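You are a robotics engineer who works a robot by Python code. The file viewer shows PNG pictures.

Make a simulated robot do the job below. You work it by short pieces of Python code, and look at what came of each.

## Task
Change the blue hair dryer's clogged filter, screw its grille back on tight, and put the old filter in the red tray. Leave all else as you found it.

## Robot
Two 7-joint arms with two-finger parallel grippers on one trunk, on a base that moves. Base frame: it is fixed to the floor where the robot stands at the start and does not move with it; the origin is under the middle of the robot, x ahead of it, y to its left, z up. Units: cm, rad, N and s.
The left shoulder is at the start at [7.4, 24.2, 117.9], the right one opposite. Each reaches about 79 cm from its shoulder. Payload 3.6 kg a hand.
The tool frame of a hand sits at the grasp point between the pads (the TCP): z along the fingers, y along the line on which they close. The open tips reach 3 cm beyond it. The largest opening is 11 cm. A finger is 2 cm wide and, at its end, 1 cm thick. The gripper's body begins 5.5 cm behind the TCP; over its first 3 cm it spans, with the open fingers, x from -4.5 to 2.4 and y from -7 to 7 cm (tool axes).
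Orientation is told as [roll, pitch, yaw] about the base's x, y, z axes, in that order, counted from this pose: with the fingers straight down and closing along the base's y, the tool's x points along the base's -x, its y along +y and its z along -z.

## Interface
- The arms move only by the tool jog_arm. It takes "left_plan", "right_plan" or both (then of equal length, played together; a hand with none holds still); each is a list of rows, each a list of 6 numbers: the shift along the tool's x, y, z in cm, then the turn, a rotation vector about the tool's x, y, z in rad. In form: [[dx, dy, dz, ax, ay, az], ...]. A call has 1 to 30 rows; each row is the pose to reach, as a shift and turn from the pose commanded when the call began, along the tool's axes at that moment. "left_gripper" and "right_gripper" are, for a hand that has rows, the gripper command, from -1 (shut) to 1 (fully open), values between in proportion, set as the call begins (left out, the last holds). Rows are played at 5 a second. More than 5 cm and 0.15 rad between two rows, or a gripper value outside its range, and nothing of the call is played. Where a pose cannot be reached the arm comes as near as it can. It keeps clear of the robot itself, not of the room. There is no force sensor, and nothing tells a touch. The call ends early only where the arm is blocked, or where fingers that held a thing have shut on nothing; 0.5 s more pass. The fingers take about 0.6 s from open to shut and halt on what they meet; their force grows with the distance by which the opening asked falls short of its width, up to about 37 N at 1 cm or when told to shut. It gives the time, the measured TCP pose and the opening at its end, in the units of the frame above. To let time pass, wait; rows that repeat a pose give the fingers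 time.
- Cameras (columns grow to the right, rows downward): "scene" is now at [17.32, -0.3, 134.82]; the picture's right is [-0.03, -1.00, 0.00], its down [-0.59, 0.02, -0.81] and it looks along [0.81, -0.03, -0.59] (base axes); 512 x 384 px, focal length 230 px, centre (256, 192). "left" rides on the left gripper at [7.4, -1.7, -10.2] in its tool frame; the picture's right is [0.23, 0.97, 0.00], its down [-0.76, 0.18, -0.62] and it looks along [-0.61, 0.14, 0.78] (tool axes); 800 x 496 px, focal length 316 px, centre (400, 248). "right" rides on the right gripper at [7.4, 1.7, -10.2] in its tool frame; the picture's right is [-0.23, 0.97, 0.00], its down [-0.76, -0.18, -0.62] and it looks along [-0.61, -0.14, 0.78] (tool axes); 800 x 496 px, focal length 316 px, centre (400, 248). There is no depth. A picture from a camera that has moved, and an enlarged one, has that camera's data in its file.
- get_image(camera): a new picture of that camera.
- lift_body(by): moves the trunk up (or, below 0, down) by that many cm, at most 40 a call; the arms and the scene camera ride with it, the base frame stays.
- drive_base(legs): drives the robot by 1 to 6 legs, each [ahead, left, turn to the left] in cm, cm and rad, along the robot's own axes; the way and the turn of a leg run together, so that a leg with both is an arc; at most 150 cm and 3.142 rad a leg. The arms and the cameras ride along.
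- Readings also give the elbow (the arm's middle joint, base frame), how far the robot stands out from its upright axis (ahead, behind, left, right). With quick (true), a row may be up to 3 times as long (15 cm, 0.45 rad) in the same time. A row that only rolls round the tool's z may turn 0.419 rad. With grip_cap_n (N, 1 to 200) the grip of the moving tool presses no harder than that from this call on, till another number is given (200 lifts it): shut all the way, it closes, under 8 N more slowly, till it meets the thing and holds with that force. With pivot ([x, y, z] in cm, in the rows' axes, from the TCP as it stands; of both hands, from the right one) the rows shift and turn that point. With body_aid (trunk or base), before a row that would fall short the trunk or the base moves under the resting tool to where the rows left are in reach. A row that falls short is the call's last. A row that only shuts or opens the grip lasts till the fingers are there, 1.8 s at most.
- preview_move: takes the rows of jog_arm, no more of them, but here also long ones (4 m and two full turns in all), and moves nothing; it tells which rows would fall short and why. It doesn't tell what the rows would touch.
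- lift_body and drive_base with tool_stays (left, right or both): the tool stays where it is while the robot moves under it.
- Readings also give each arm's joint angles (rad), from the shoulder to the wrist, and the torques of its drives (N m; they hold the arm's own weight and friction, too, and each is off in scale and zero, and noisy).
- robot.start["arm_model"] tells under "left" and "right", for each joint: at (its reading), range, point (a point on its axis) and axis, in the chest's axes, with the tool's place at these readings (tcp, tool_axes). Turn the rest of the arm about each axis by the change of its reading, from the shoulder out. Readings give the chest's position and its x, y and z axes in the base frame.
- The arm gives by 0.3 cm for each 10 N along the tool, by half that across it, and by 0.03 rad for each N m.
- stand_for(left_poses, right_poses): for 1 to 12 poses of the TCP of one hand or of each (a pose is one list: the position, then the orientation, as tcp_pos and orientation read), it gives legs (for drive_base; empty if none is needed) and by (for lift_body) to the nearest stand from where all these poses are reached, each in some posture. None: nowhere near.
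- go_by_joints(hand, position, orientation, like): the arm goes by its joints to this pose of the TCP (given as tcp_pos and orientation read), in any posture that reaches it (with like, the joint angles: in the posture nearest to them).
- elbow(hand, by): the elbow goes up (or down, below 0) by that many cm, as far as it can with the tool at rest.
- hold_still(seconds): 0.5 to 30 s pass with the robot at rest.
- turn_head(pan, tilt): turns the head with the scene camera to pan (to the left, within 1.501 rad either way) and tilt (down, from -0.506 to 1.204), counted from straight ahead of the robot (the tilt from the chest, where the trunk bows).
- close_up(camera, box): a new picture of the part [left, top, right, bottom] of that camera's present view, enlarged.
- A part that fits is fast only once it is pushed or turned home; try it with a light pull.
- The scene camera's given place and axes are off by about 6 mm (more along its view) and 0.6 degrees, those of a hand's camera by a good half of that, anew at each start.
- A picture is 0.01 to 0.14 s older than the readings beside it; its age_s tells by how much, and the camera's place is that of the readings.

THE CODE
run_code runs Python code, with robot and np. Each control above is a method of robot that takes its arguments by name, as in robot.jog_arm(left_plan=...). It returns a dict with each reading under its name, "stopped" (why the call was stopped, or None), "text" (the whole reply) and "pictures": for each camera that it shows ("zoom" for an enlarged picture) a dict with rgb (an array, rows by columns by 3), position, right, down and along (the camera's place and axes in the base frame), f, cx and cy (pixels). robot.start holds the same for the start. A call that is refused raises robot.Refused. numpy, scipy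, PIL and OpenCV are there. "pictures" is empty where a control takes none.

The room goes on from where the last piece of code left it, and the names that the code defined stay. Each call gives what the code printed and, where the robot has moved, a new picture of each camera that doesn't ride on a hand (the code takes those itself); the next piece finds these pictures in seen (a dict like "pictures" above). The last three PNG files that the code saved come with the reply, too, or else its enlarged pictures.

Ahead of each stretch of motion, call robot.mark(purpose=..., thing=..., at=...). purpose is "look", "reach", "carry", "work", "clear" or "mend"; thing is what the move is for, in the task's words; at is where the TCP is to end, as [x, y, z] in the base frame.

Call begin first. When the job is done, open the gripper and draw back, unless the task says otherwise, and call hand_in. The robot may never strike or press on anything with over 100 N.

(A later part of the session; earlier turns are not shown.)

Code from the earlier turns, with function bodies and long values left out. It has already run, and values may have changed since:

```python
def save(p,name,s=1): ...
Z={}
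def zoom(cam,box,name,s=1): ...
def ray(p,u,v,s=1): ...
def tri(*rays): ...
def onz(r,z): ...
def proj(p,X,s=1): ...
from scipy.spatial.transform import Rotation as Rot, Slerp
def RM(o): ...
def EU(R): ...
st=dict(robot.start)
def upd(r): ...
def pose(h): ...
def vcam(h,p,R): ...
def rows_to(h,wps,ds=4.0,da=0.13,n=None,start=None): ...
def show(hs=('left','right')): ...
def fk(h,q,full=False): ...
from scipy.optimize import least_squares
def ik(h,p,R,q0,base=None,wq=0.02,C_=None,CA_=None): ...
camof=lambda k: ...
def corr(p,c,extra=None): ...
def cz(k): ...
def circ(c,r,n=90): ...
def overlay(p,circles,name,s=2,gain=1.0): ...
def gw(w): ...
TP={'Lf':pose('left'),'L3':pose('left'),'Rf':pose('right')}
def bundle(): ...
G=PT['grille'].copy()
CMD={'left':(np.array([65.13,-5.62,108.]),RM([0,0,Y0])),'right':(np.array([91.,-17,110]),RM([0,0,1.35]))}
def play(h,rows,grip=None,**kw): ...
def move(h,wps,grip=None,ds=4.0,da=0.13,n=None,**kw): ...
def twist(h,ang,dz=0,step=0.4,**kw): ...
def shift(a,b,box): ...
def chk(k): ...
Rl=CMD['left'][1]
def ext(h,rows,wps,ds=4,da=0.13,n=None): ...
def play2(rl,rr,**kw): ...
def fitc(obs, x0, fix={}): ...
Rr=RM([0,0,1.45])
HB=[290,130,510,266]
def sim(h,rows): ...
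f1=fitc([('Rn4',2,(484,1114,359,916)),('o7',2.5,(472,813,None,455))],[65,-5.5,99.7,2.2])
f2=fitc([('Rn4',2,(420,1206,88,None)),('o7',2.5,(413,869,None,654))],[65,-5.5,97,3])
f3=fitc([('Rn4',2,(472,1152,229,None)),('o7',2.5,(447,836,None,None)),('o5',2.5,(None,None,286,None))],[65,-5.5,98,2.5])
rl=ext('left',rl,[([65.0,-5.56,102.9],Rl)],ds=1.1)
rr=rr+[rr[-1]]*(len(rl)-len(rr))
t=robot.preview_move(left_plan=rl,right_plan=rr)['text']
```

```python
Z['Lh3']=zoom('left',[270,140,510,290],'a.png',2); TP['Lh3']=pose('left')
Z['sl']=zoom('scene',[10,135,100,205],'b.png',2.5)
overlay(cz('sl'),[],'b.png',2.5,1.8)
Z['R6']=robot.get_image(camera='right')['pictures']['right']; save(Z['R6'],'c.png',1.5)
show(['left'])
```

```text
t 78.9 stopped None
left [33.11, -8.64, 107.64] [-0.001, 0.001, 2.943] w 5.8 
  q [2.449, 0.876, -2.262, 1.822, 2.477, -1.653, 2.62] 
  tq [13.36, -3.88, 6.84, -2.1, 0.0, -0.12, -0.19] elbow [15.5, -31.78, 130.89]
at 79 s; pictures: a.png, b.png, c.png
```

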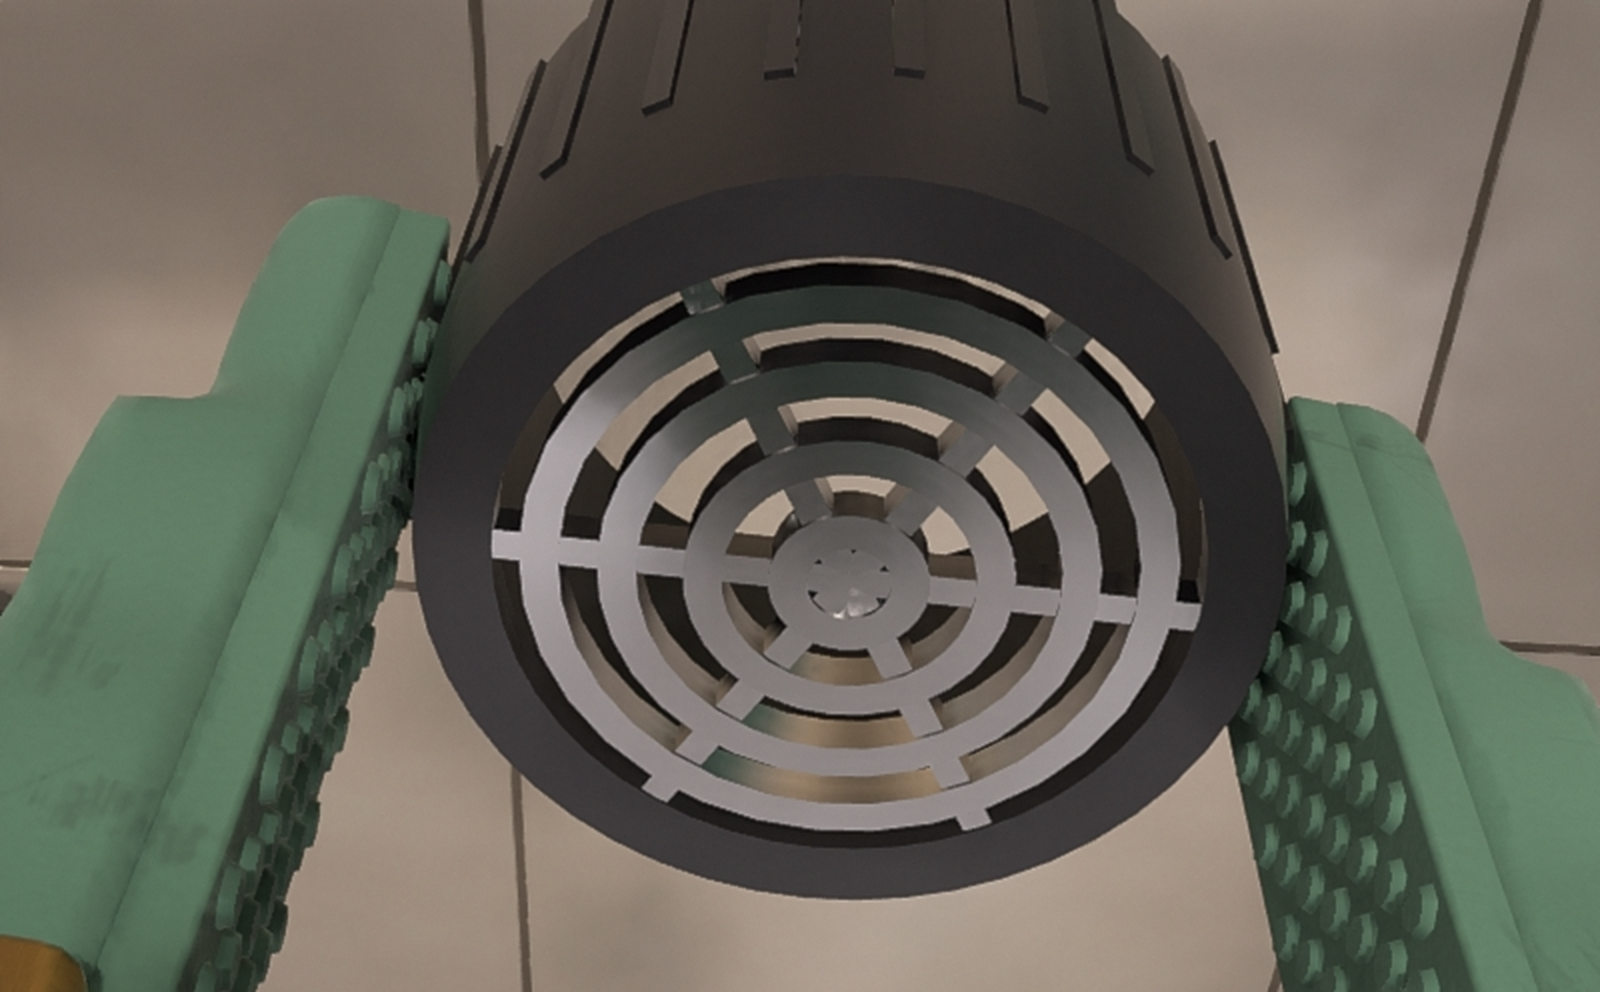

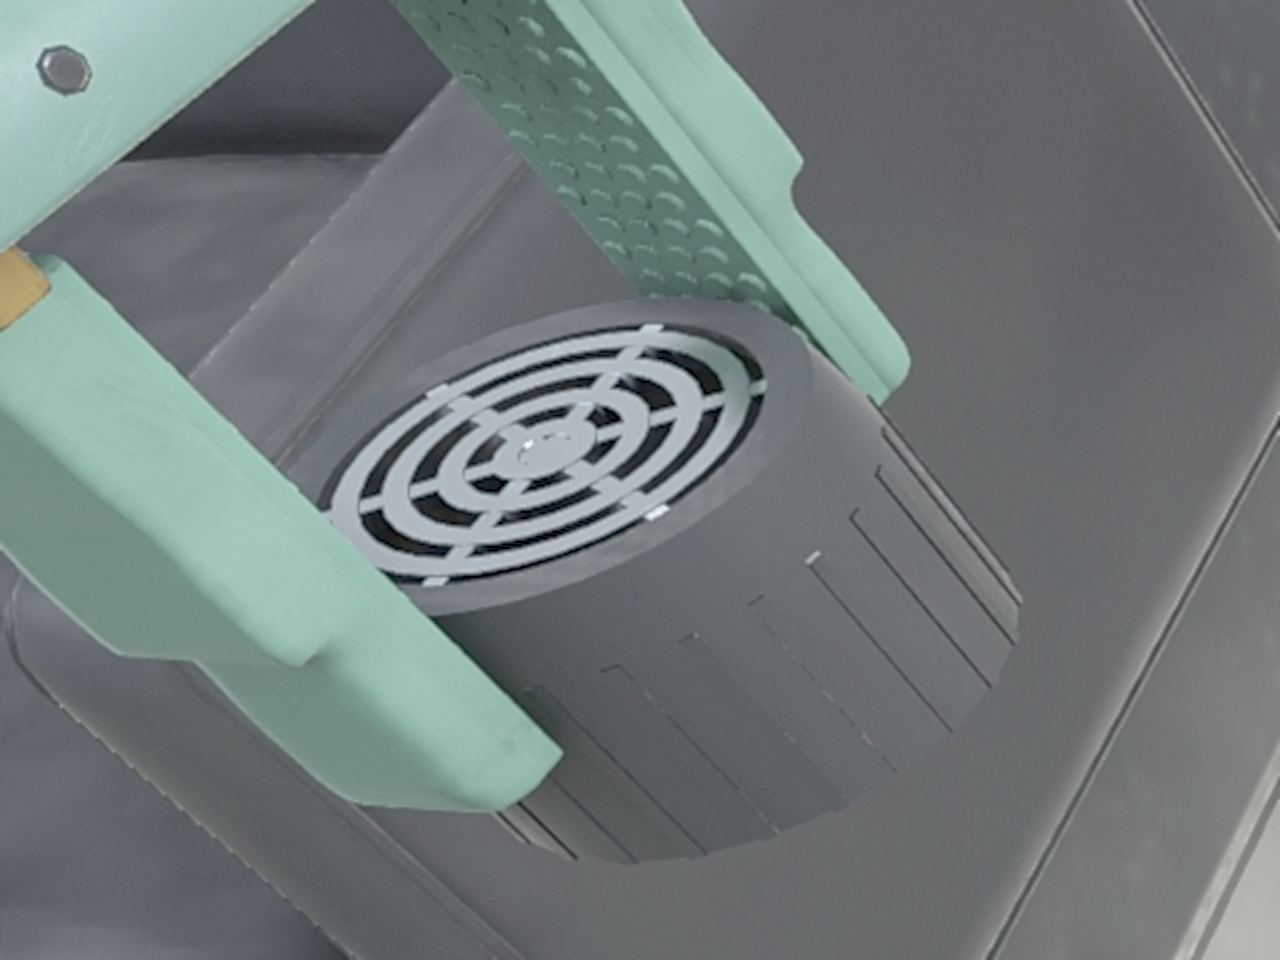

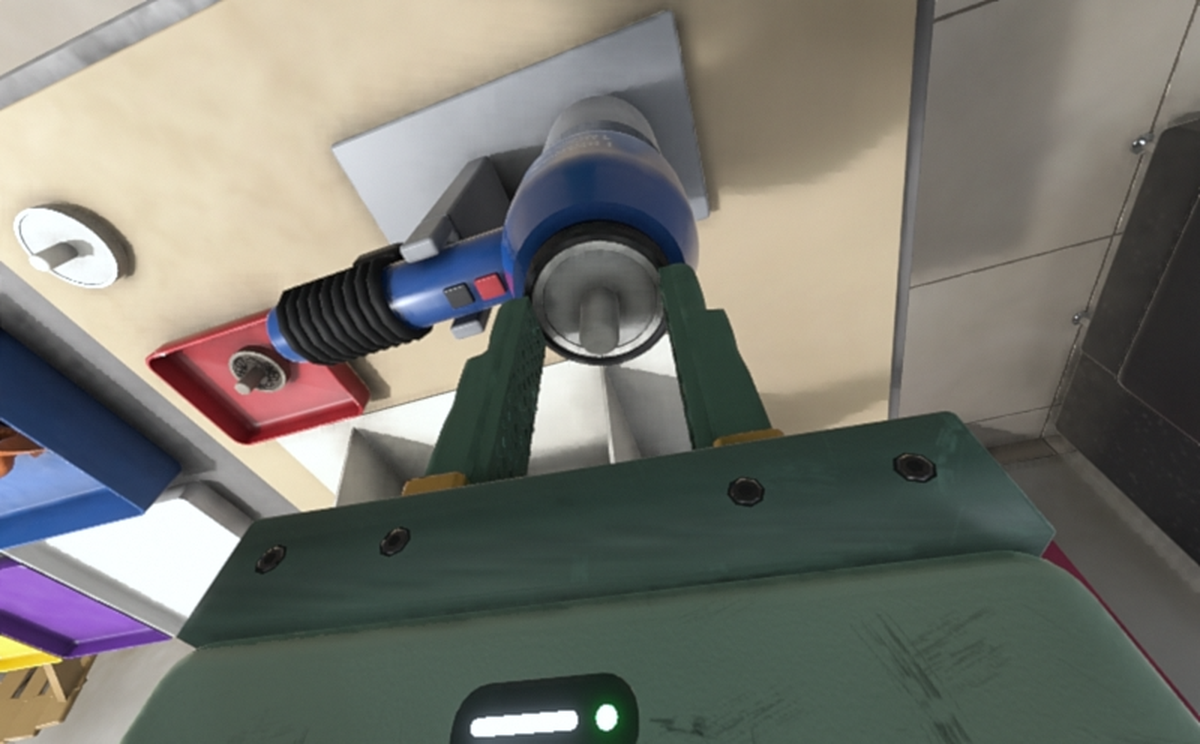

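```python
def fitcap(k,s,e,c,tp,r=2.8,extra=None):
    p=cz(k); P,R=tp
    def f(x):
        Rc=Rot.from_rotvec([x[3],x[4],0]).as_matrix()
        W=lambda L:P+(x[:3]+L@Rc.T)@R.T
        U=np.array([proj(p,X,s) for X in W(circ([0,0,0],r,361))])
        m=[U[:,0].min(),U[:,0].max(),U[:,1].min(),U[:,1].max()]
        res=[a-b for a,b in zip(m,e) if b is not None]+list((proj(p,W(np.zeros(3)),s)-c)*0.3)
        return res
    s_=least_squares(f,[0,0,0,0,0.]); return s_.x.round(3),s_.fun.round(1)
print('now',fitcap('Lh3',2,(413,1286,176,899),(849,584),TP['Lh3']))
print('before',fitcap('Lh1',1.5,(320,1140,None,610),(730,329),(np.array([65.02,-5.54,101.51]),RM([0.001,0.002,-2.86]))))
print('inner now',fitcap('Lh3',2,(492,1207,257,848),(849,584),TP['Lh3'],r=2.29))
print('inner before',fitcap('Lh1',1.5,(394,1066,34,566),(730,329),(np.array([65.02,-5.54,101.51]),RM([0.001,0.002,-2.86])),r=2.29))
print('first',fitcap('Lg3',2,(475,1076,252,822),(775,563),TP['Lf']))
c=tri(ray(cz('Lh3'),849,584,2),ray(cz('sl'),547,447,2.5)); print(c, TP['Lh3'][1].T@(c[0]-TP['Lh3'][0]))
overlay(cz('sl'),[(c[0],2.8),(c[0]-[0,0,4.1],2.9)],'b.png',2.5,1.8)
```

```text
now (array([-0.164,  0.181,  0.947, -0.009,  0.001]), array([ 0., -0., -0., -0.,  0.,  0.]))
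before (array([ 0.192,  0.036, -0.253, -0.003, -0.009]), array([ 0.,  0.,  0., -0.,  0.]))
inner now (array([-0.13 ,  0.174,  0.901, -0.013,  0.001]), array([-0. ,  0. ,  0. ,  0. , -0. , -0.1]))
inner before (array([ 0.224,  0.029, -0.308, -0.003, -0.008]), array([ 0. , -0. , -0.1, -0.1,  0. ,  0.4]))
first (array([-0.025, -0.137,  6.958, -0.019, -0.011]), array([ 0. , -0. , -0. , -0. ,  0. ,  0.2]))
(array([ 33.01,  -8.78, 106.79]), [0.02, 0.02]) [-0.07126391  0.15782716  0.84977176]
at 79 s; pictures: b.png
```

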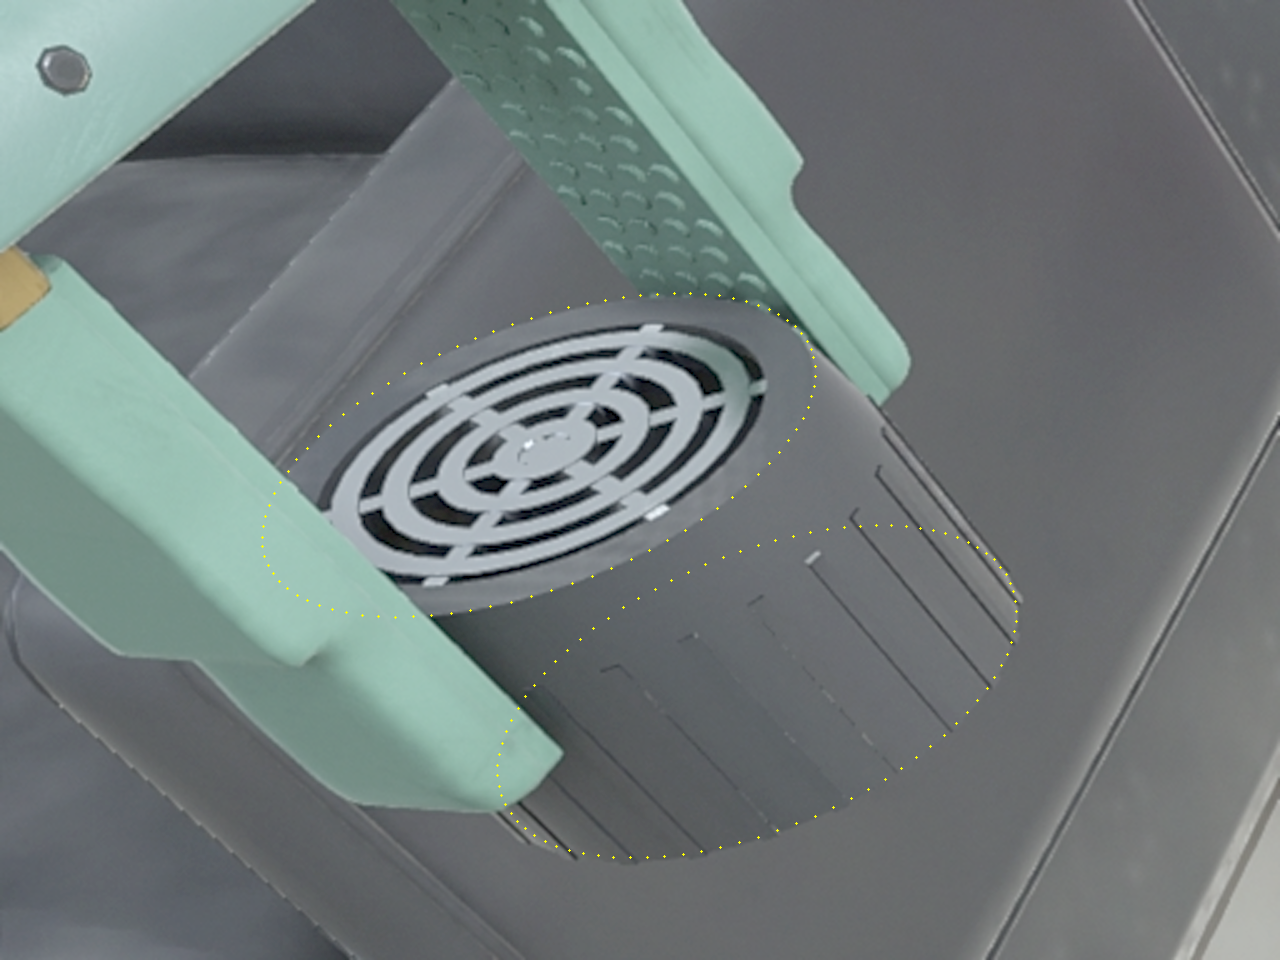

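```python
def tp_from(k,ref='Lf'):
    a=Z[ref]; A=np.array([a['right'],a['down'],a['along']]).T; P,R=TP[ref]
    b=Z[k]; B=np.array([b['right'],b['down'],b['along']]).T
    return b['position']+B@A.T@(P-a['position']), B@A.T@R
print('now',fitcap('Lh3',2,(413,1286,176,899),(849,584),tp_from('Lh3')))
print('before',fitcap('Lh1',1.5,(320,1140,None,610),(730,329),tp_from('Lh1')))
print('stroke1',fitcap('Lh0',1.5,(318,1137,None,613),(728,334),tp_from('Lh0')))
print(tp_from('Lh3')[0],CMD['left'][0])
```

```text
now (array([ 0.022, -0.011,  0.992, -0.009,  0.001]), array([ 0., -0., -0., -0.,  0.,  0.]))
before (array([ 0.051,  0.01 , -0.353, -0.003, -0.008]), array([-0.,  0.,  0.,  0., -0.]))
stroke1 (array([ 0.012,  0.005, -0.362,  0.004, -0.005]), array([ 0.,  0.,  0., -0.,  0.]))
[ 32.88966269  -8.79120442 107.68405239] [ 33.   -9.  107.5]
at 79 s; pictures: none, as the robot has not moved
```

```python
rr=rows_to('right',[([64.97,-5.6,105.5],Rr)],ds=2,start=CMD['right'])
rr=ext('right',rr,[([68,-6.6,107.5],Rr),([89,-14,110],RM([0,0,1.53]))],ds=4)
rl=ext('left',[[0.]*6]*2,[([61,-5.9,108.3],Rl),([64.3,-5.62,107.8],Rl)],ds=3.7)
rl=ext('left',rl,[([65.05,-5.57,107],Rl),([65.05,-5.57,103.8],Rl)],ds=1.1)
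rr=rr+[rr[-1]]*(len(rl)-len(rr))
t=robot.preview_move(left_plan=rl,right_plan=rr)['text']; print(len(rl),t)
if t.startswith('every'):
    robot.mark(purpose='carry',thing='the grille back onto the hair dryer',at=[65.05,-5.57,103.0])
    play2(rl,rr); show()
    Z['o10']=zoom('scene',[205,145,285,205],'a.png',2.5)
    u=proj(corr(robot.get_image(camera='right')['pictures']['right'],'right'),G-[0,0,3]); print(u)
    x1=min(800,int(u[0]+100)); RB=[x1-200,int(u[1]-62),x1,int(u[1]+62)]
    Z['Rs8']=zoom('right',RB,'b.png',2)
    Z['Lh4']=zoom('left',[270,100,510,290],'c.png',2)
```

```text
15 every row is in reach
NOTE None ["left joints allow a turn about the tool's z of: [6.283, -0.175]", "right joints allow a turn about the tool's z of: [6.283, -0.175]"]
t 82.3 stopped None
left [65.12, -5.65, 103.76] [-0.001, -0.001, 2.943] w 5.8 
  q [2.18, -0.024, -2.089, 1.306, 2.608, -1.475, 2.902] 
  tq [16.55, 4.05, 5.67, -2.78, -0.12, 0.02, -0.16] elbow [41.28, -20.52, 130.36]
right [89.06, -13.89, 109.98] [0.002, 0.004, 1.532] w 4.01 
  q [2.129, 1.028, -1.698, 2.021, -1.983, 2.07, -2.808] 
  tq [10.53, -2.62, 6.7, -2.67, -0.04, -0.08, -0.03] elbow [111.5, -31.96, 125.24]
[740.01604699 163.90025812]
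at 82 s; pictures: scene, a.png, b.png, c.png
```

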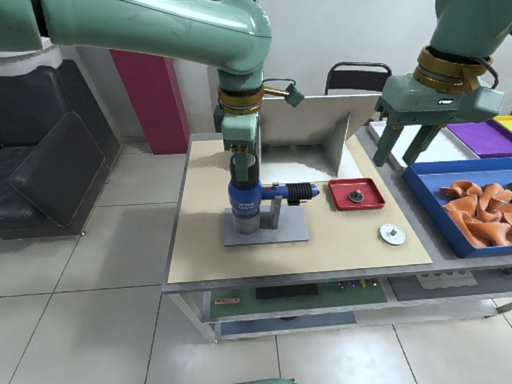

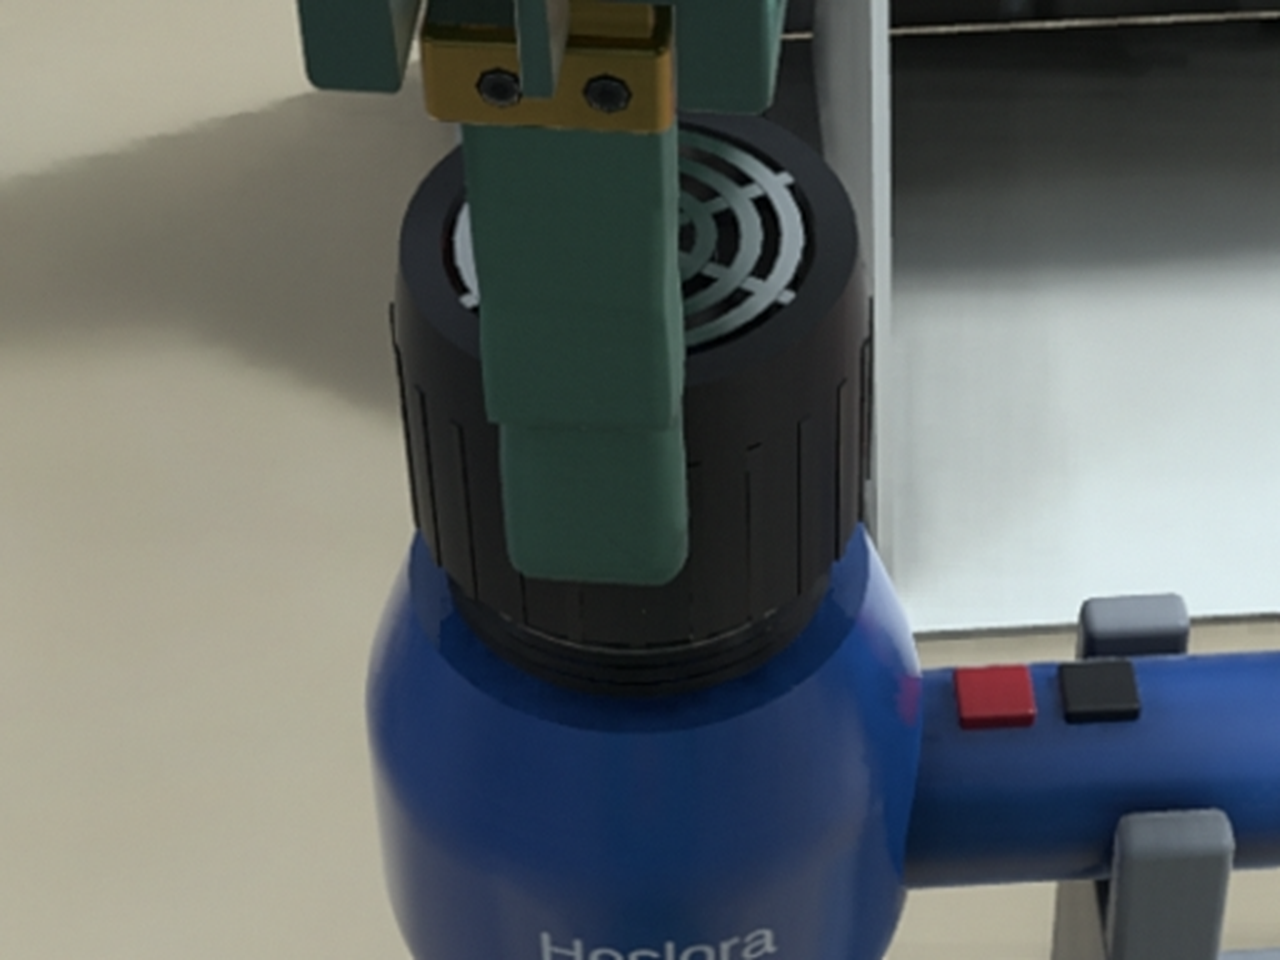

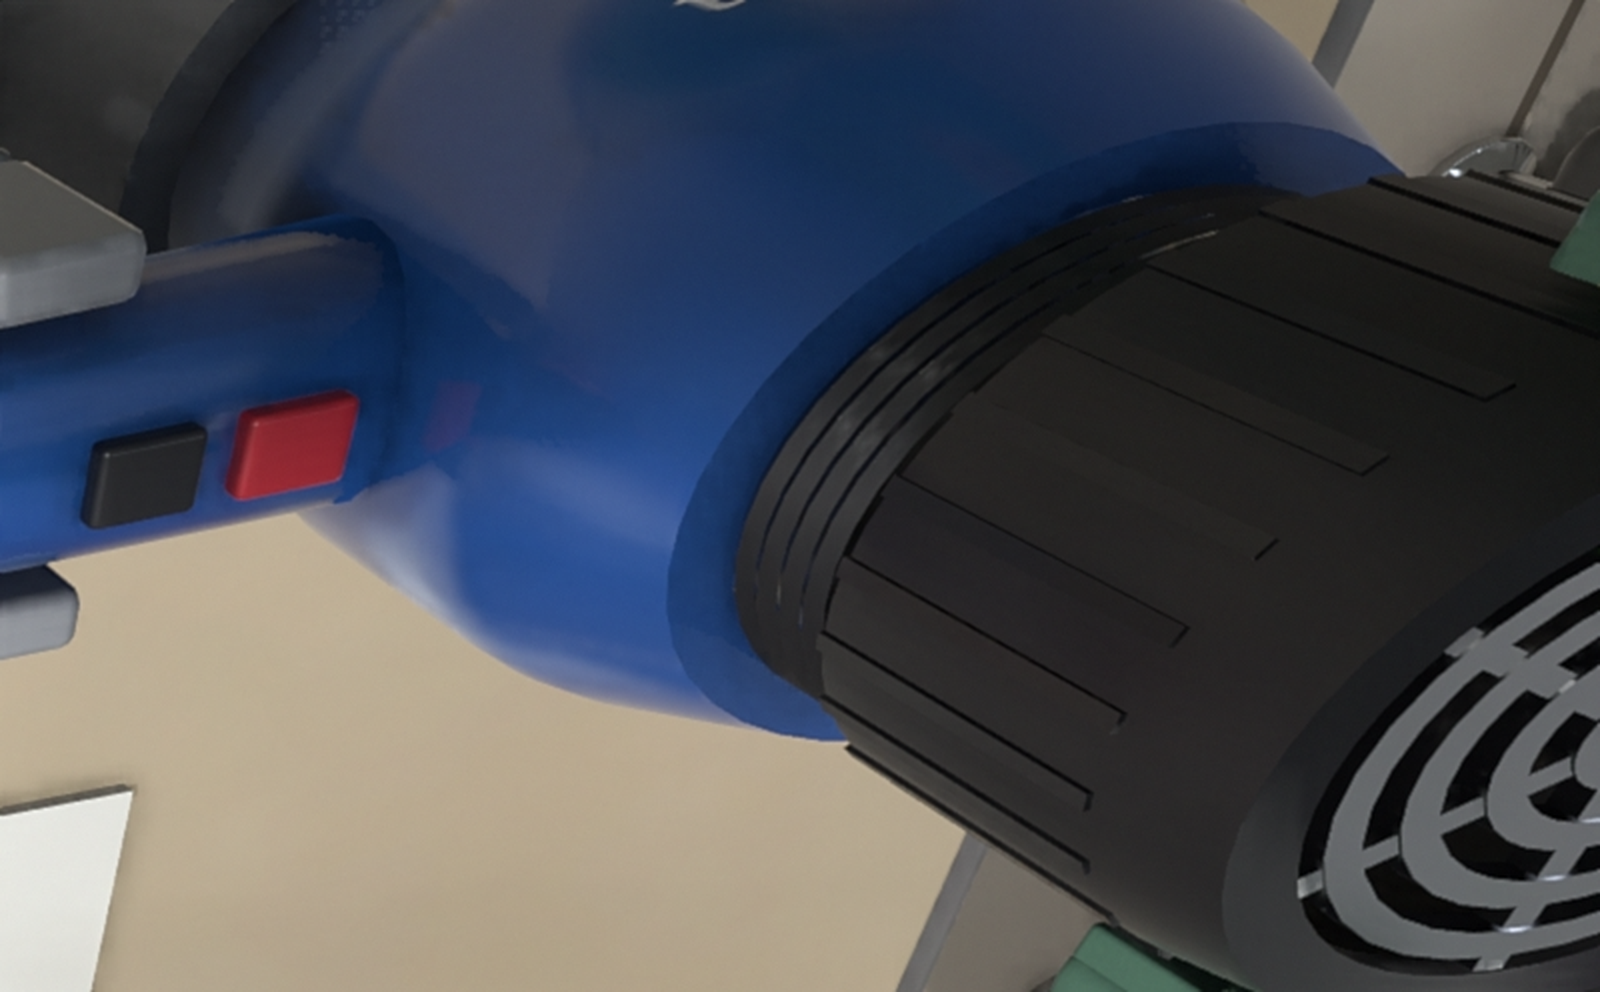

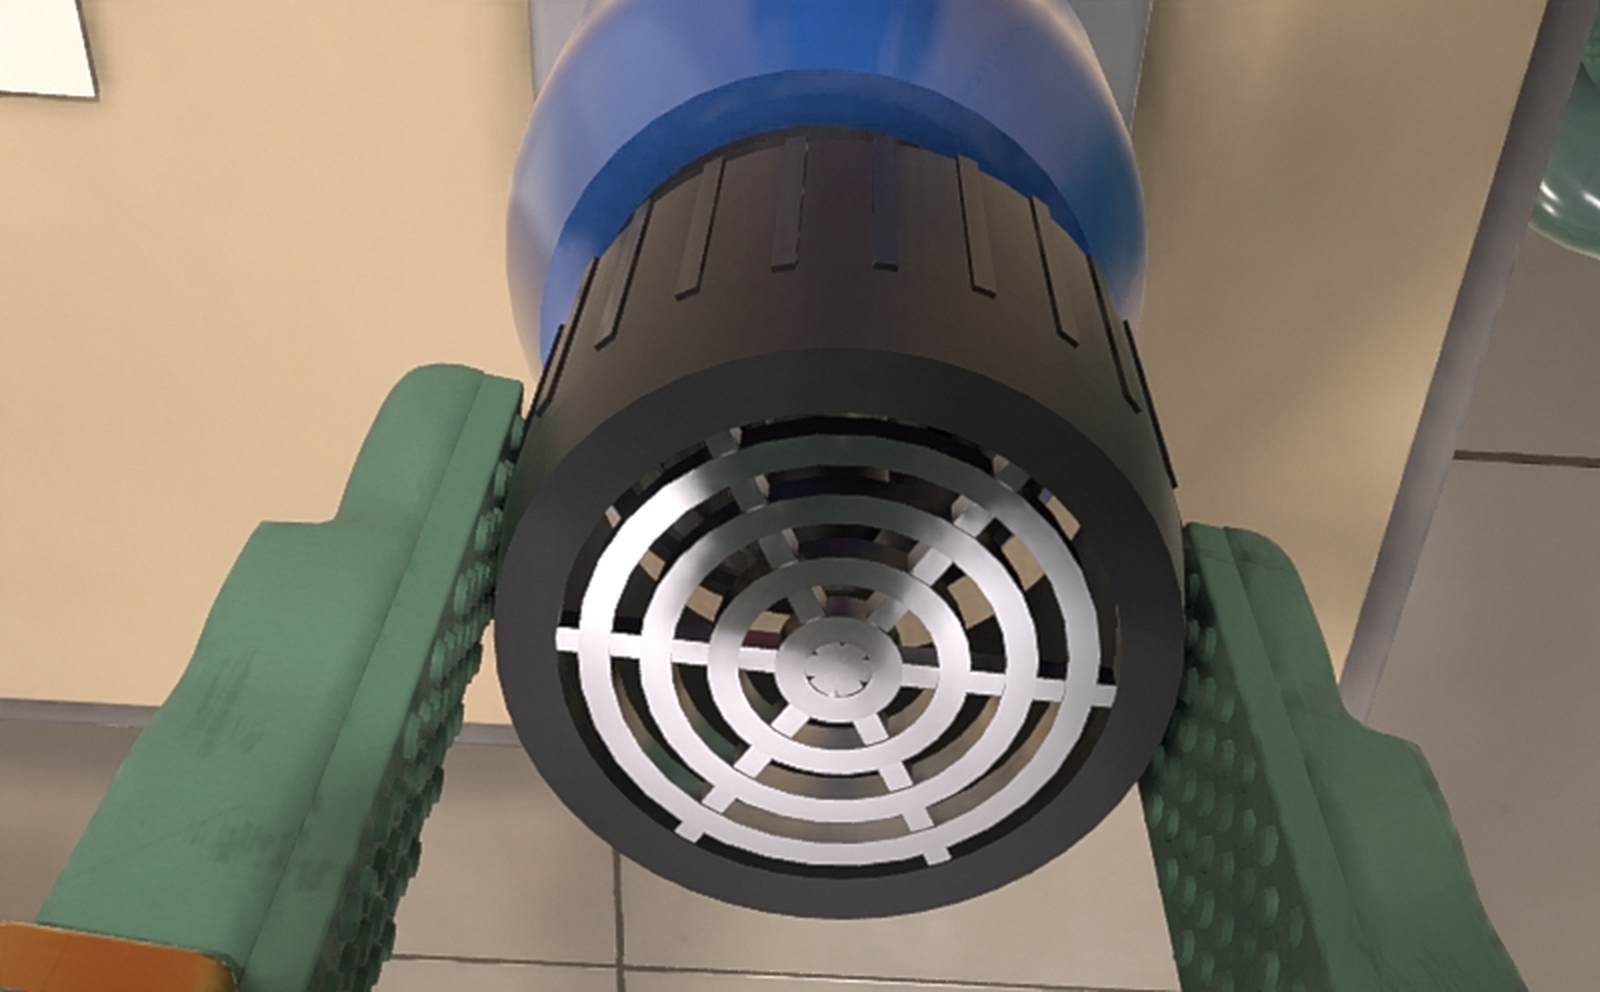

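```python
move('left',[([65.07,-5.47,103.5],Rl),([65.07,-5.47,102.85],Rl)],ds=0.33); show(['left'])
Z['Rs9']=zoom('right',RB,'b.png',1.5)
LB=[270,100,510,290]
Z['Lh5']=zoom('left',LB,'c.png',2)
Z['g16']=zoom('scene',[205,150,335,250],'a.png',2.5); chk('g16')
```

```text
NOTE None ["left joints allow a turn about the tool's z of: [6.283, -0.349]"]
t 83.2 stopped None
left [64.97, -5.54, 102.87] [-0.001, 0.001, 2.943] w 5.8 
  q [2.162, -0.024, -2.094, 1.306, 2.588, -1.457, 2.897] 
  tq [15.36, 3.66, 5.15, -2.25, -0.09, 0.0, -0.25] elbow [41.3, -20.3, 129.91]
g16 label (array([-2.5,  3. ]), 0.93) cord (array([-5.5, -3.5]), 0.99) plate (array([-1. ,  0.5]), 0.99) (array([0.5, 0.5]), 0.93)
at 83 s; pictures: scene, b.png, c.png, a.png
```

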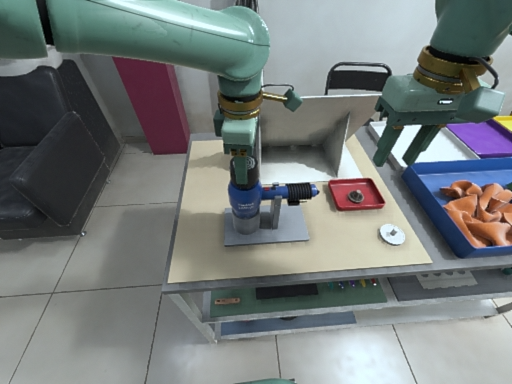

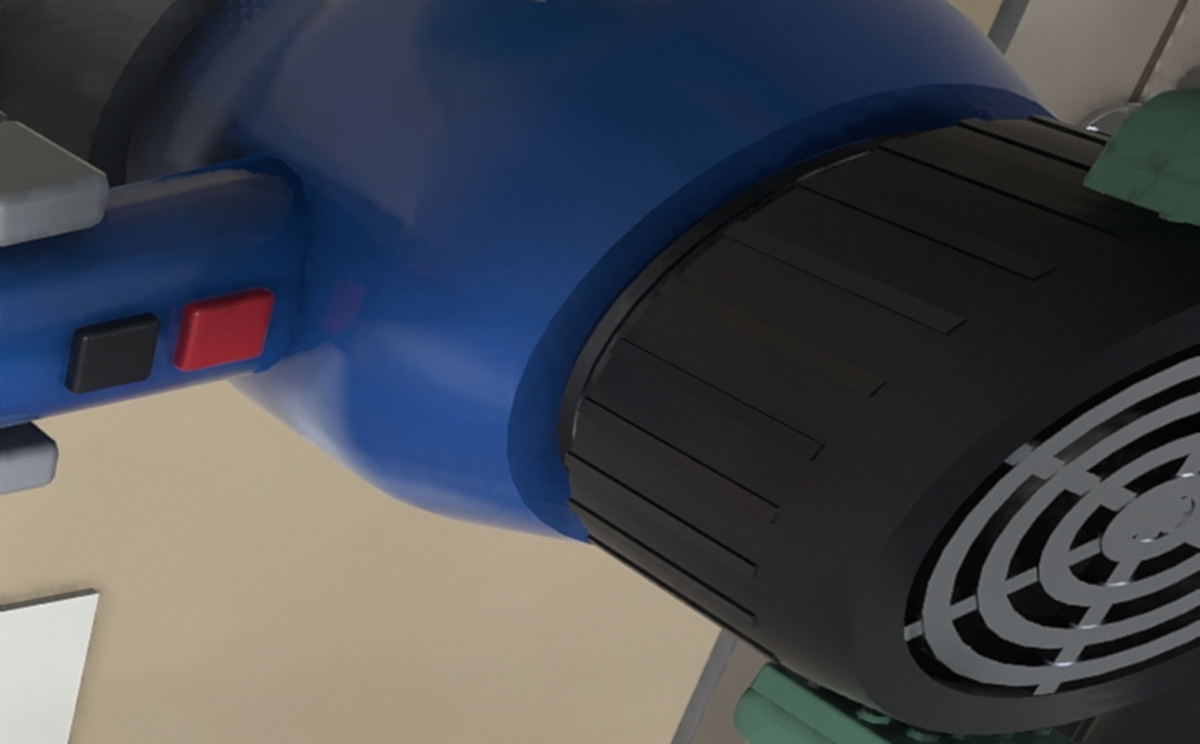

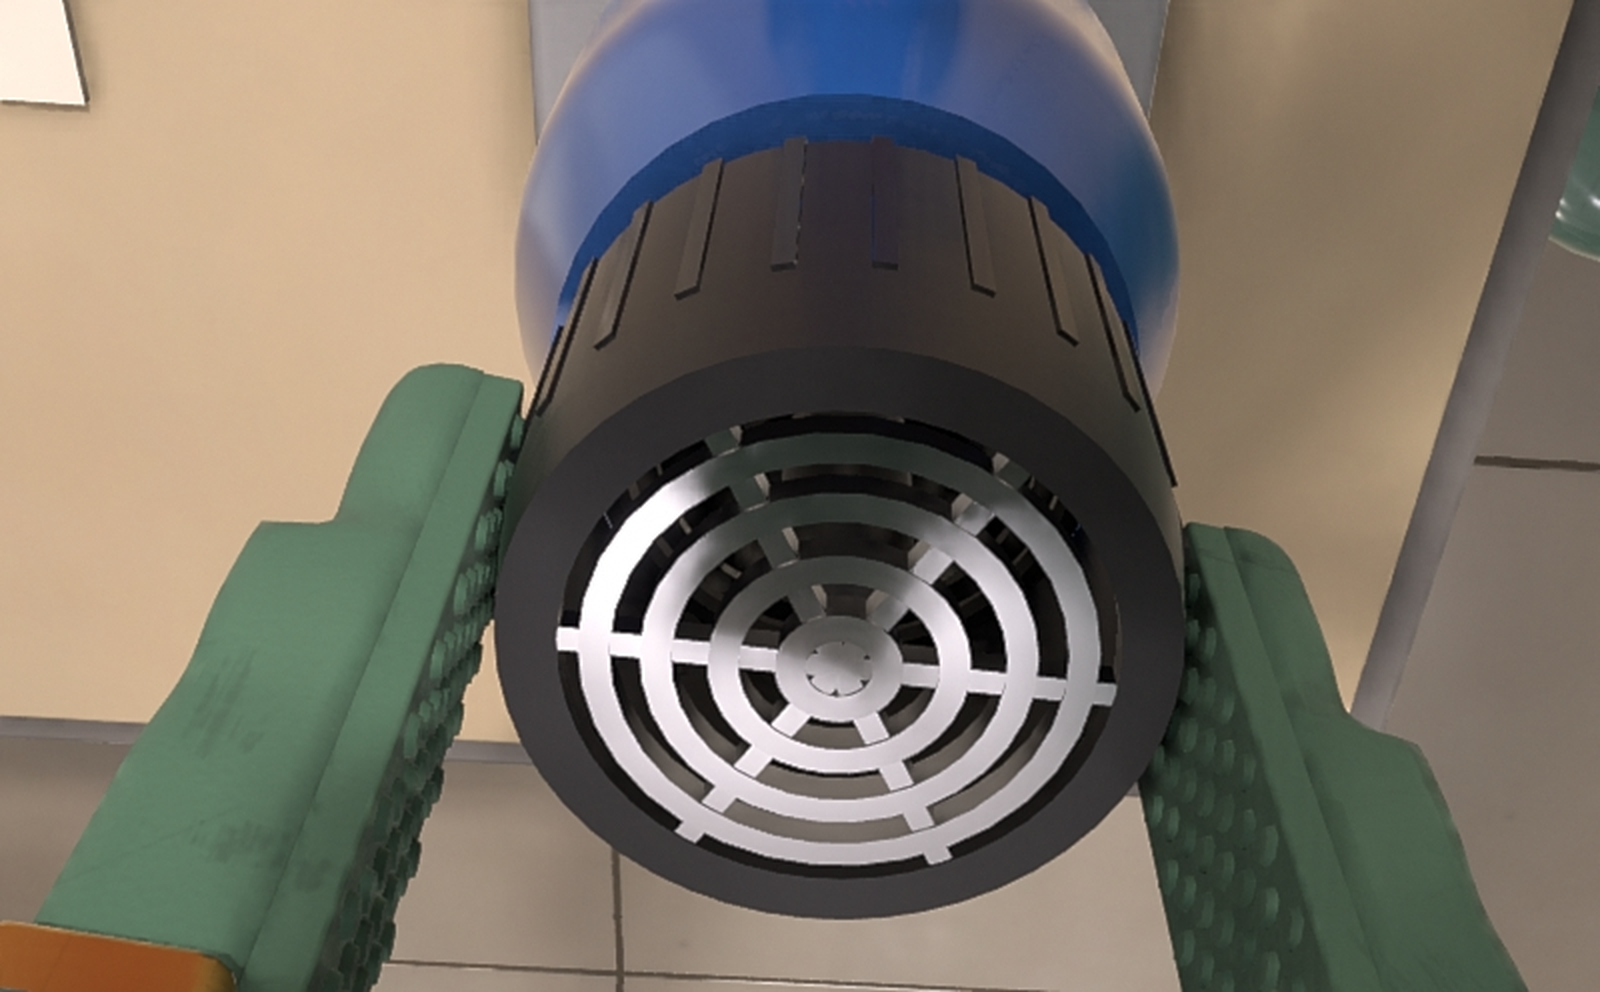

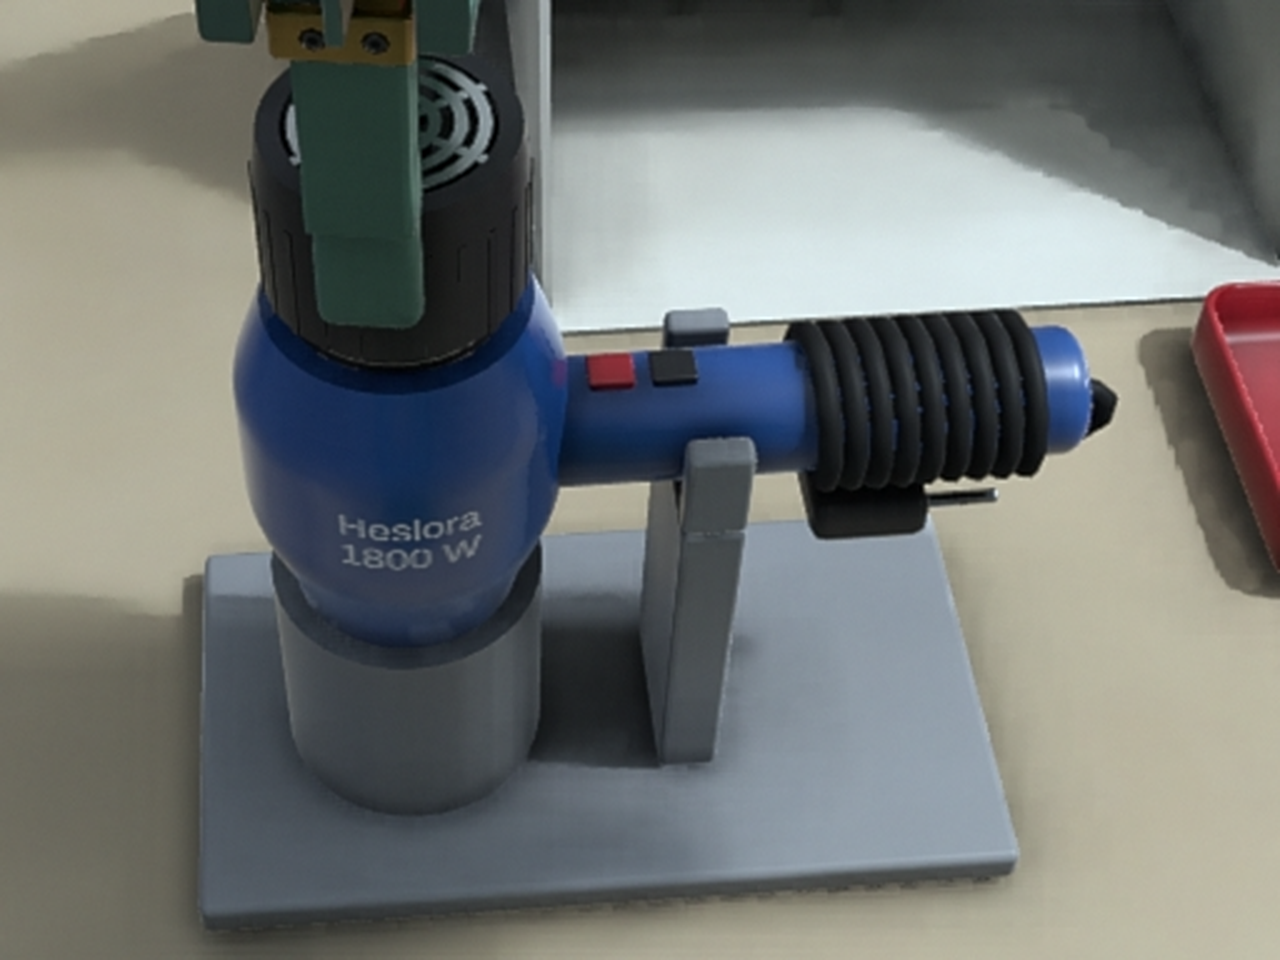

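```python
robot.mark(purpose='work',thing='screw the grille on tight',at=[65.07,-5.47,100.6])
twist('left',-5.8,-0.4); show(['left'])
Z['Rs10']=zoom('right',RB,'b.png',1.5)
Z['Lh6']=zoom('left',LB,'c.png',2)
Z['g17']=zoom('scene',[205,150,335,250],'a.png',2.5); chk('g17'); print(CMD['left'][0])
```

```text
NOTE None ["left joints allow a turn about the tool's z of: [0.873, -6.109]"]
t 86.6 stopped None
left [64.95, -5.46, 102.63] [-0.004, -0.001, -2.859] w 5.8 
  q [1.52, 0.003, -1.14, 1.297, 2.203, -2.475, -2.276] 
  tq [15.21, -0.78, 5.55, 1.86, -0.04, 0.26, -0.2] elbow [40.53, -18.2, 112.58]
g17 label (array([-8., -3.]), 0.93) cord (array([-1.5,  7. ]), 0.99) plate (array([ 0. , -0.5]), 1.0) (array([ 1. , -0.5]), 0.93)
[ 65.07  -5.47 102.45]
at 87 s; pictures: scene, b.png, c.png, a.png
```

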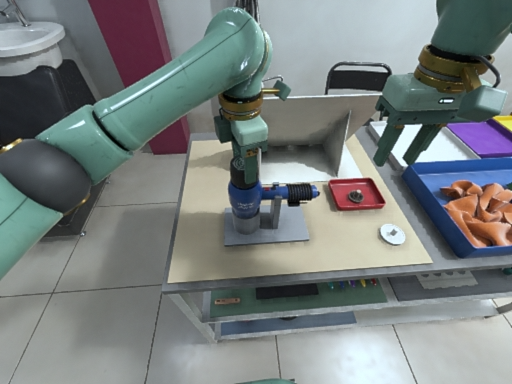

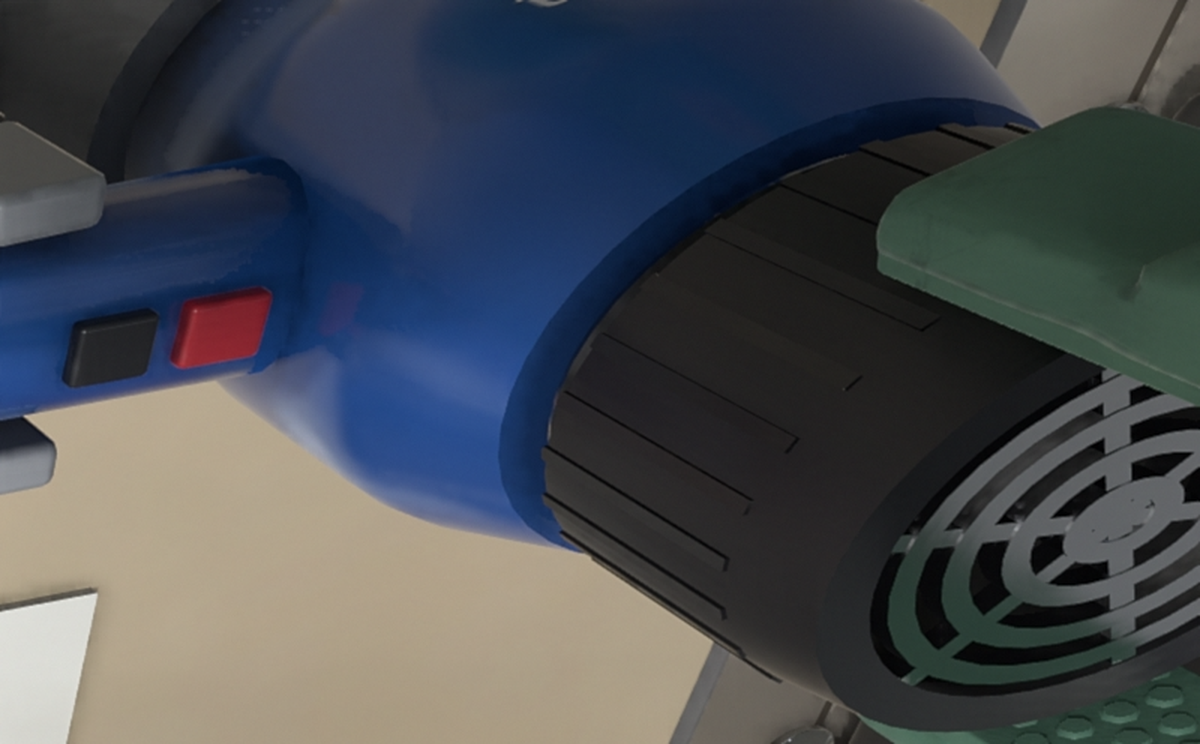

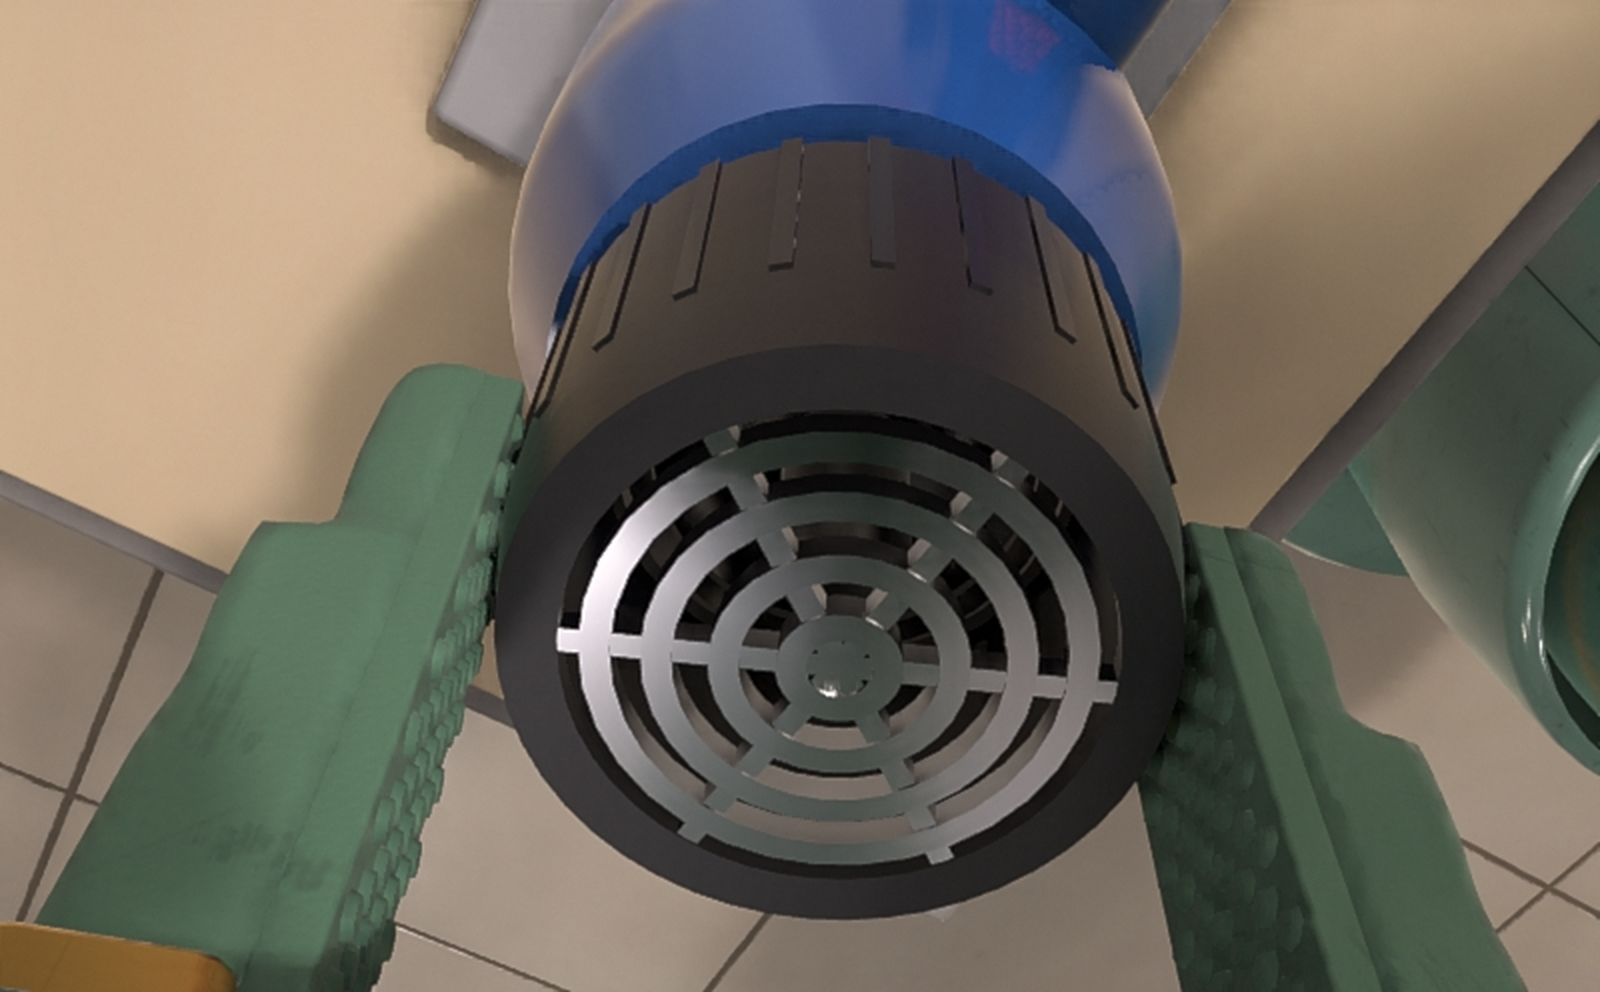

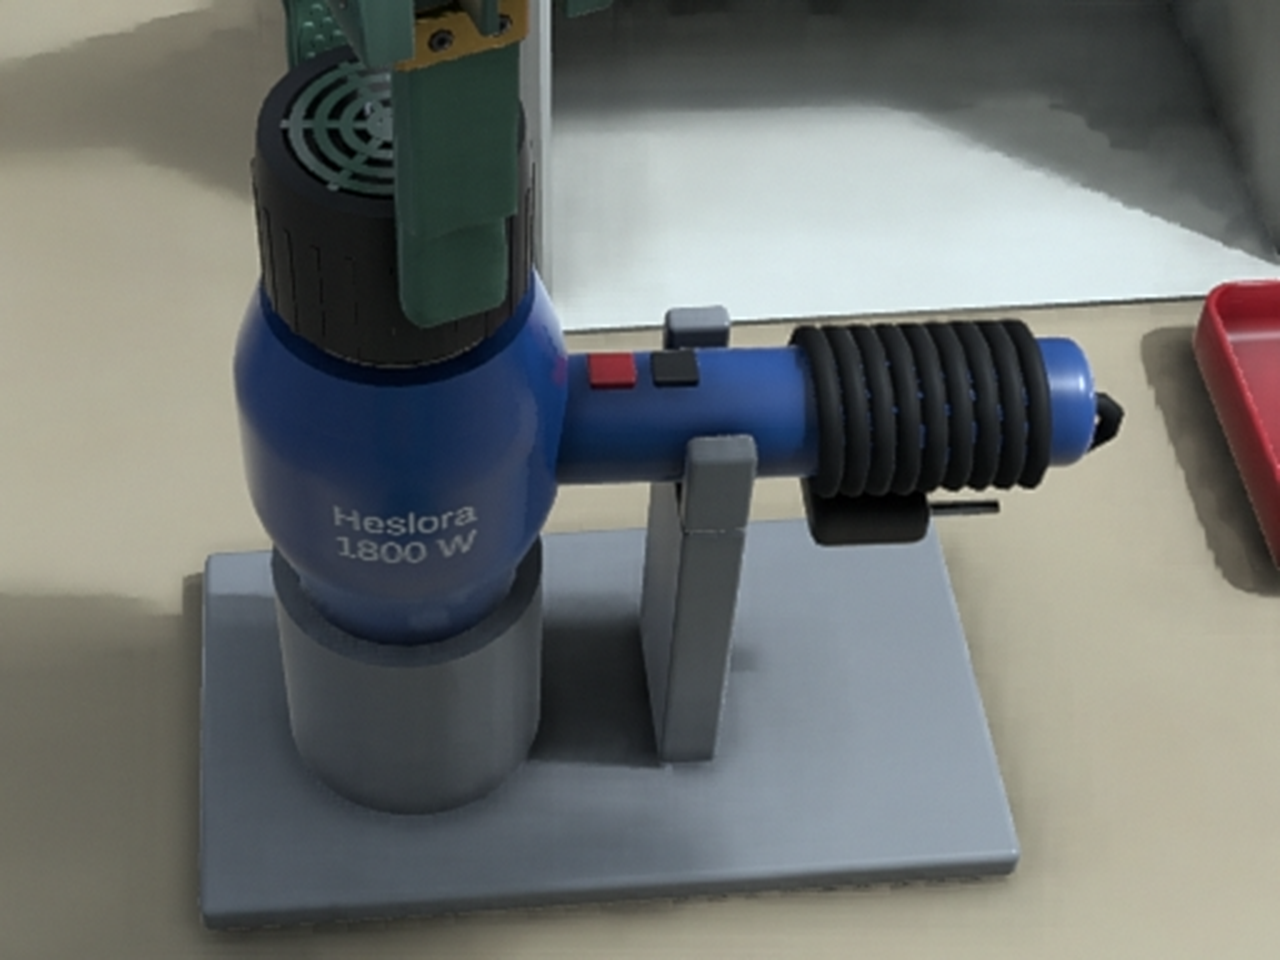

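```python
play('left',[[0]*6],grip=gw(7.6))
d=CMD['left'][1].T@(np.array([65.08,-5.54,101.2])-CMD['left'][0])
rows=[[*(d*0.5).tolist(),0,0,-0.14],[*d.tolist(),0,0,-0.28]]+[[*d.tolist(),0,0,-0.28-5.52*i/14] for i in range(1,15)]
play('left',rows); show(['left'])
if not st['stopped']:
    play('left',[[0]*6],grip=-1); show(['left'])
    Z['Lh7']=zoom('left',[270,110,510,300],'a.png',1.5)
    twist('left',-5.8,-0.32); show(['left'])
    Z['Rs11']=zoom('right',RB,'b.png',1.5)
    Z['g18']=zoom('scene',[205,150,335,250],'d.png',2.5); chk('g18'); print(CMD['left'][0])
    save(Z['Lh7'],'a.png',1.5)
    Z['Lh8']=zoom('left',[270,110,510,300],'c.png',1.5)
```

```text
NOTE None ["left joints allow a turn about the tool's z of: [0.873, -6.109]"]
NOTE None ["left joints allow a turn about the tool's z of: [6.283, -0.349]"]
t 91.0 stopped None
left [64.96, -5.36, 101.16] [0.003, 0.001, 2.944] w 7.57 
  q [2.176, -0.052, -2.168, 1.309, 2.615, -1.381, 2.845] 
  tq [16.03, 3.77, 5.11, -3.29, -0.15, -0.05, -0.19] elbow [42.07, -20.47, 129.63]
NOTE None ["left joints allow a turn about the tool's z of: [6.283, -0.349]"]
t 92.0 stopped None
left [65.05, -5.57, 101.25] [0.003, -0.001, 2.945] w 5.77 
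  q [2.178, -0.052, -2.168, 1.311, 2.615, -1.381, 2.848] 
  tq [15.31, 3.2, 5.3, -3.45, -0.16, 0.06, -0.23] elbow [42.2, -20.32, 129.94]
NOTE None ["left joints allow a turn about the tool's z of: [0.873, -6.109]"]
t 95.5 stopped None
left [65.0, -5.48, 101.0] [-0.003, 0.0, -2.865] w 5.77 
  q [1.475, 0.007, -1.136, 1.311, 2.149, -2.456, -2.297] 
  tq [16.47, -1.17, 5.75, 2.68, 0.17, 0.08, -0.17] elbow [40.39, -18.51, 111.63]
g18 label (array([-5. ,  0.5]), 0.96) cord (array([-1.,  6.]), 0.99) plate (array([0., 0.]), 1.0) (array([1., 0.]), 0.93)
[ 65.08  -5.54 100.88]
at 95 s; pictures: scene, d.png, a.png, c.png
```

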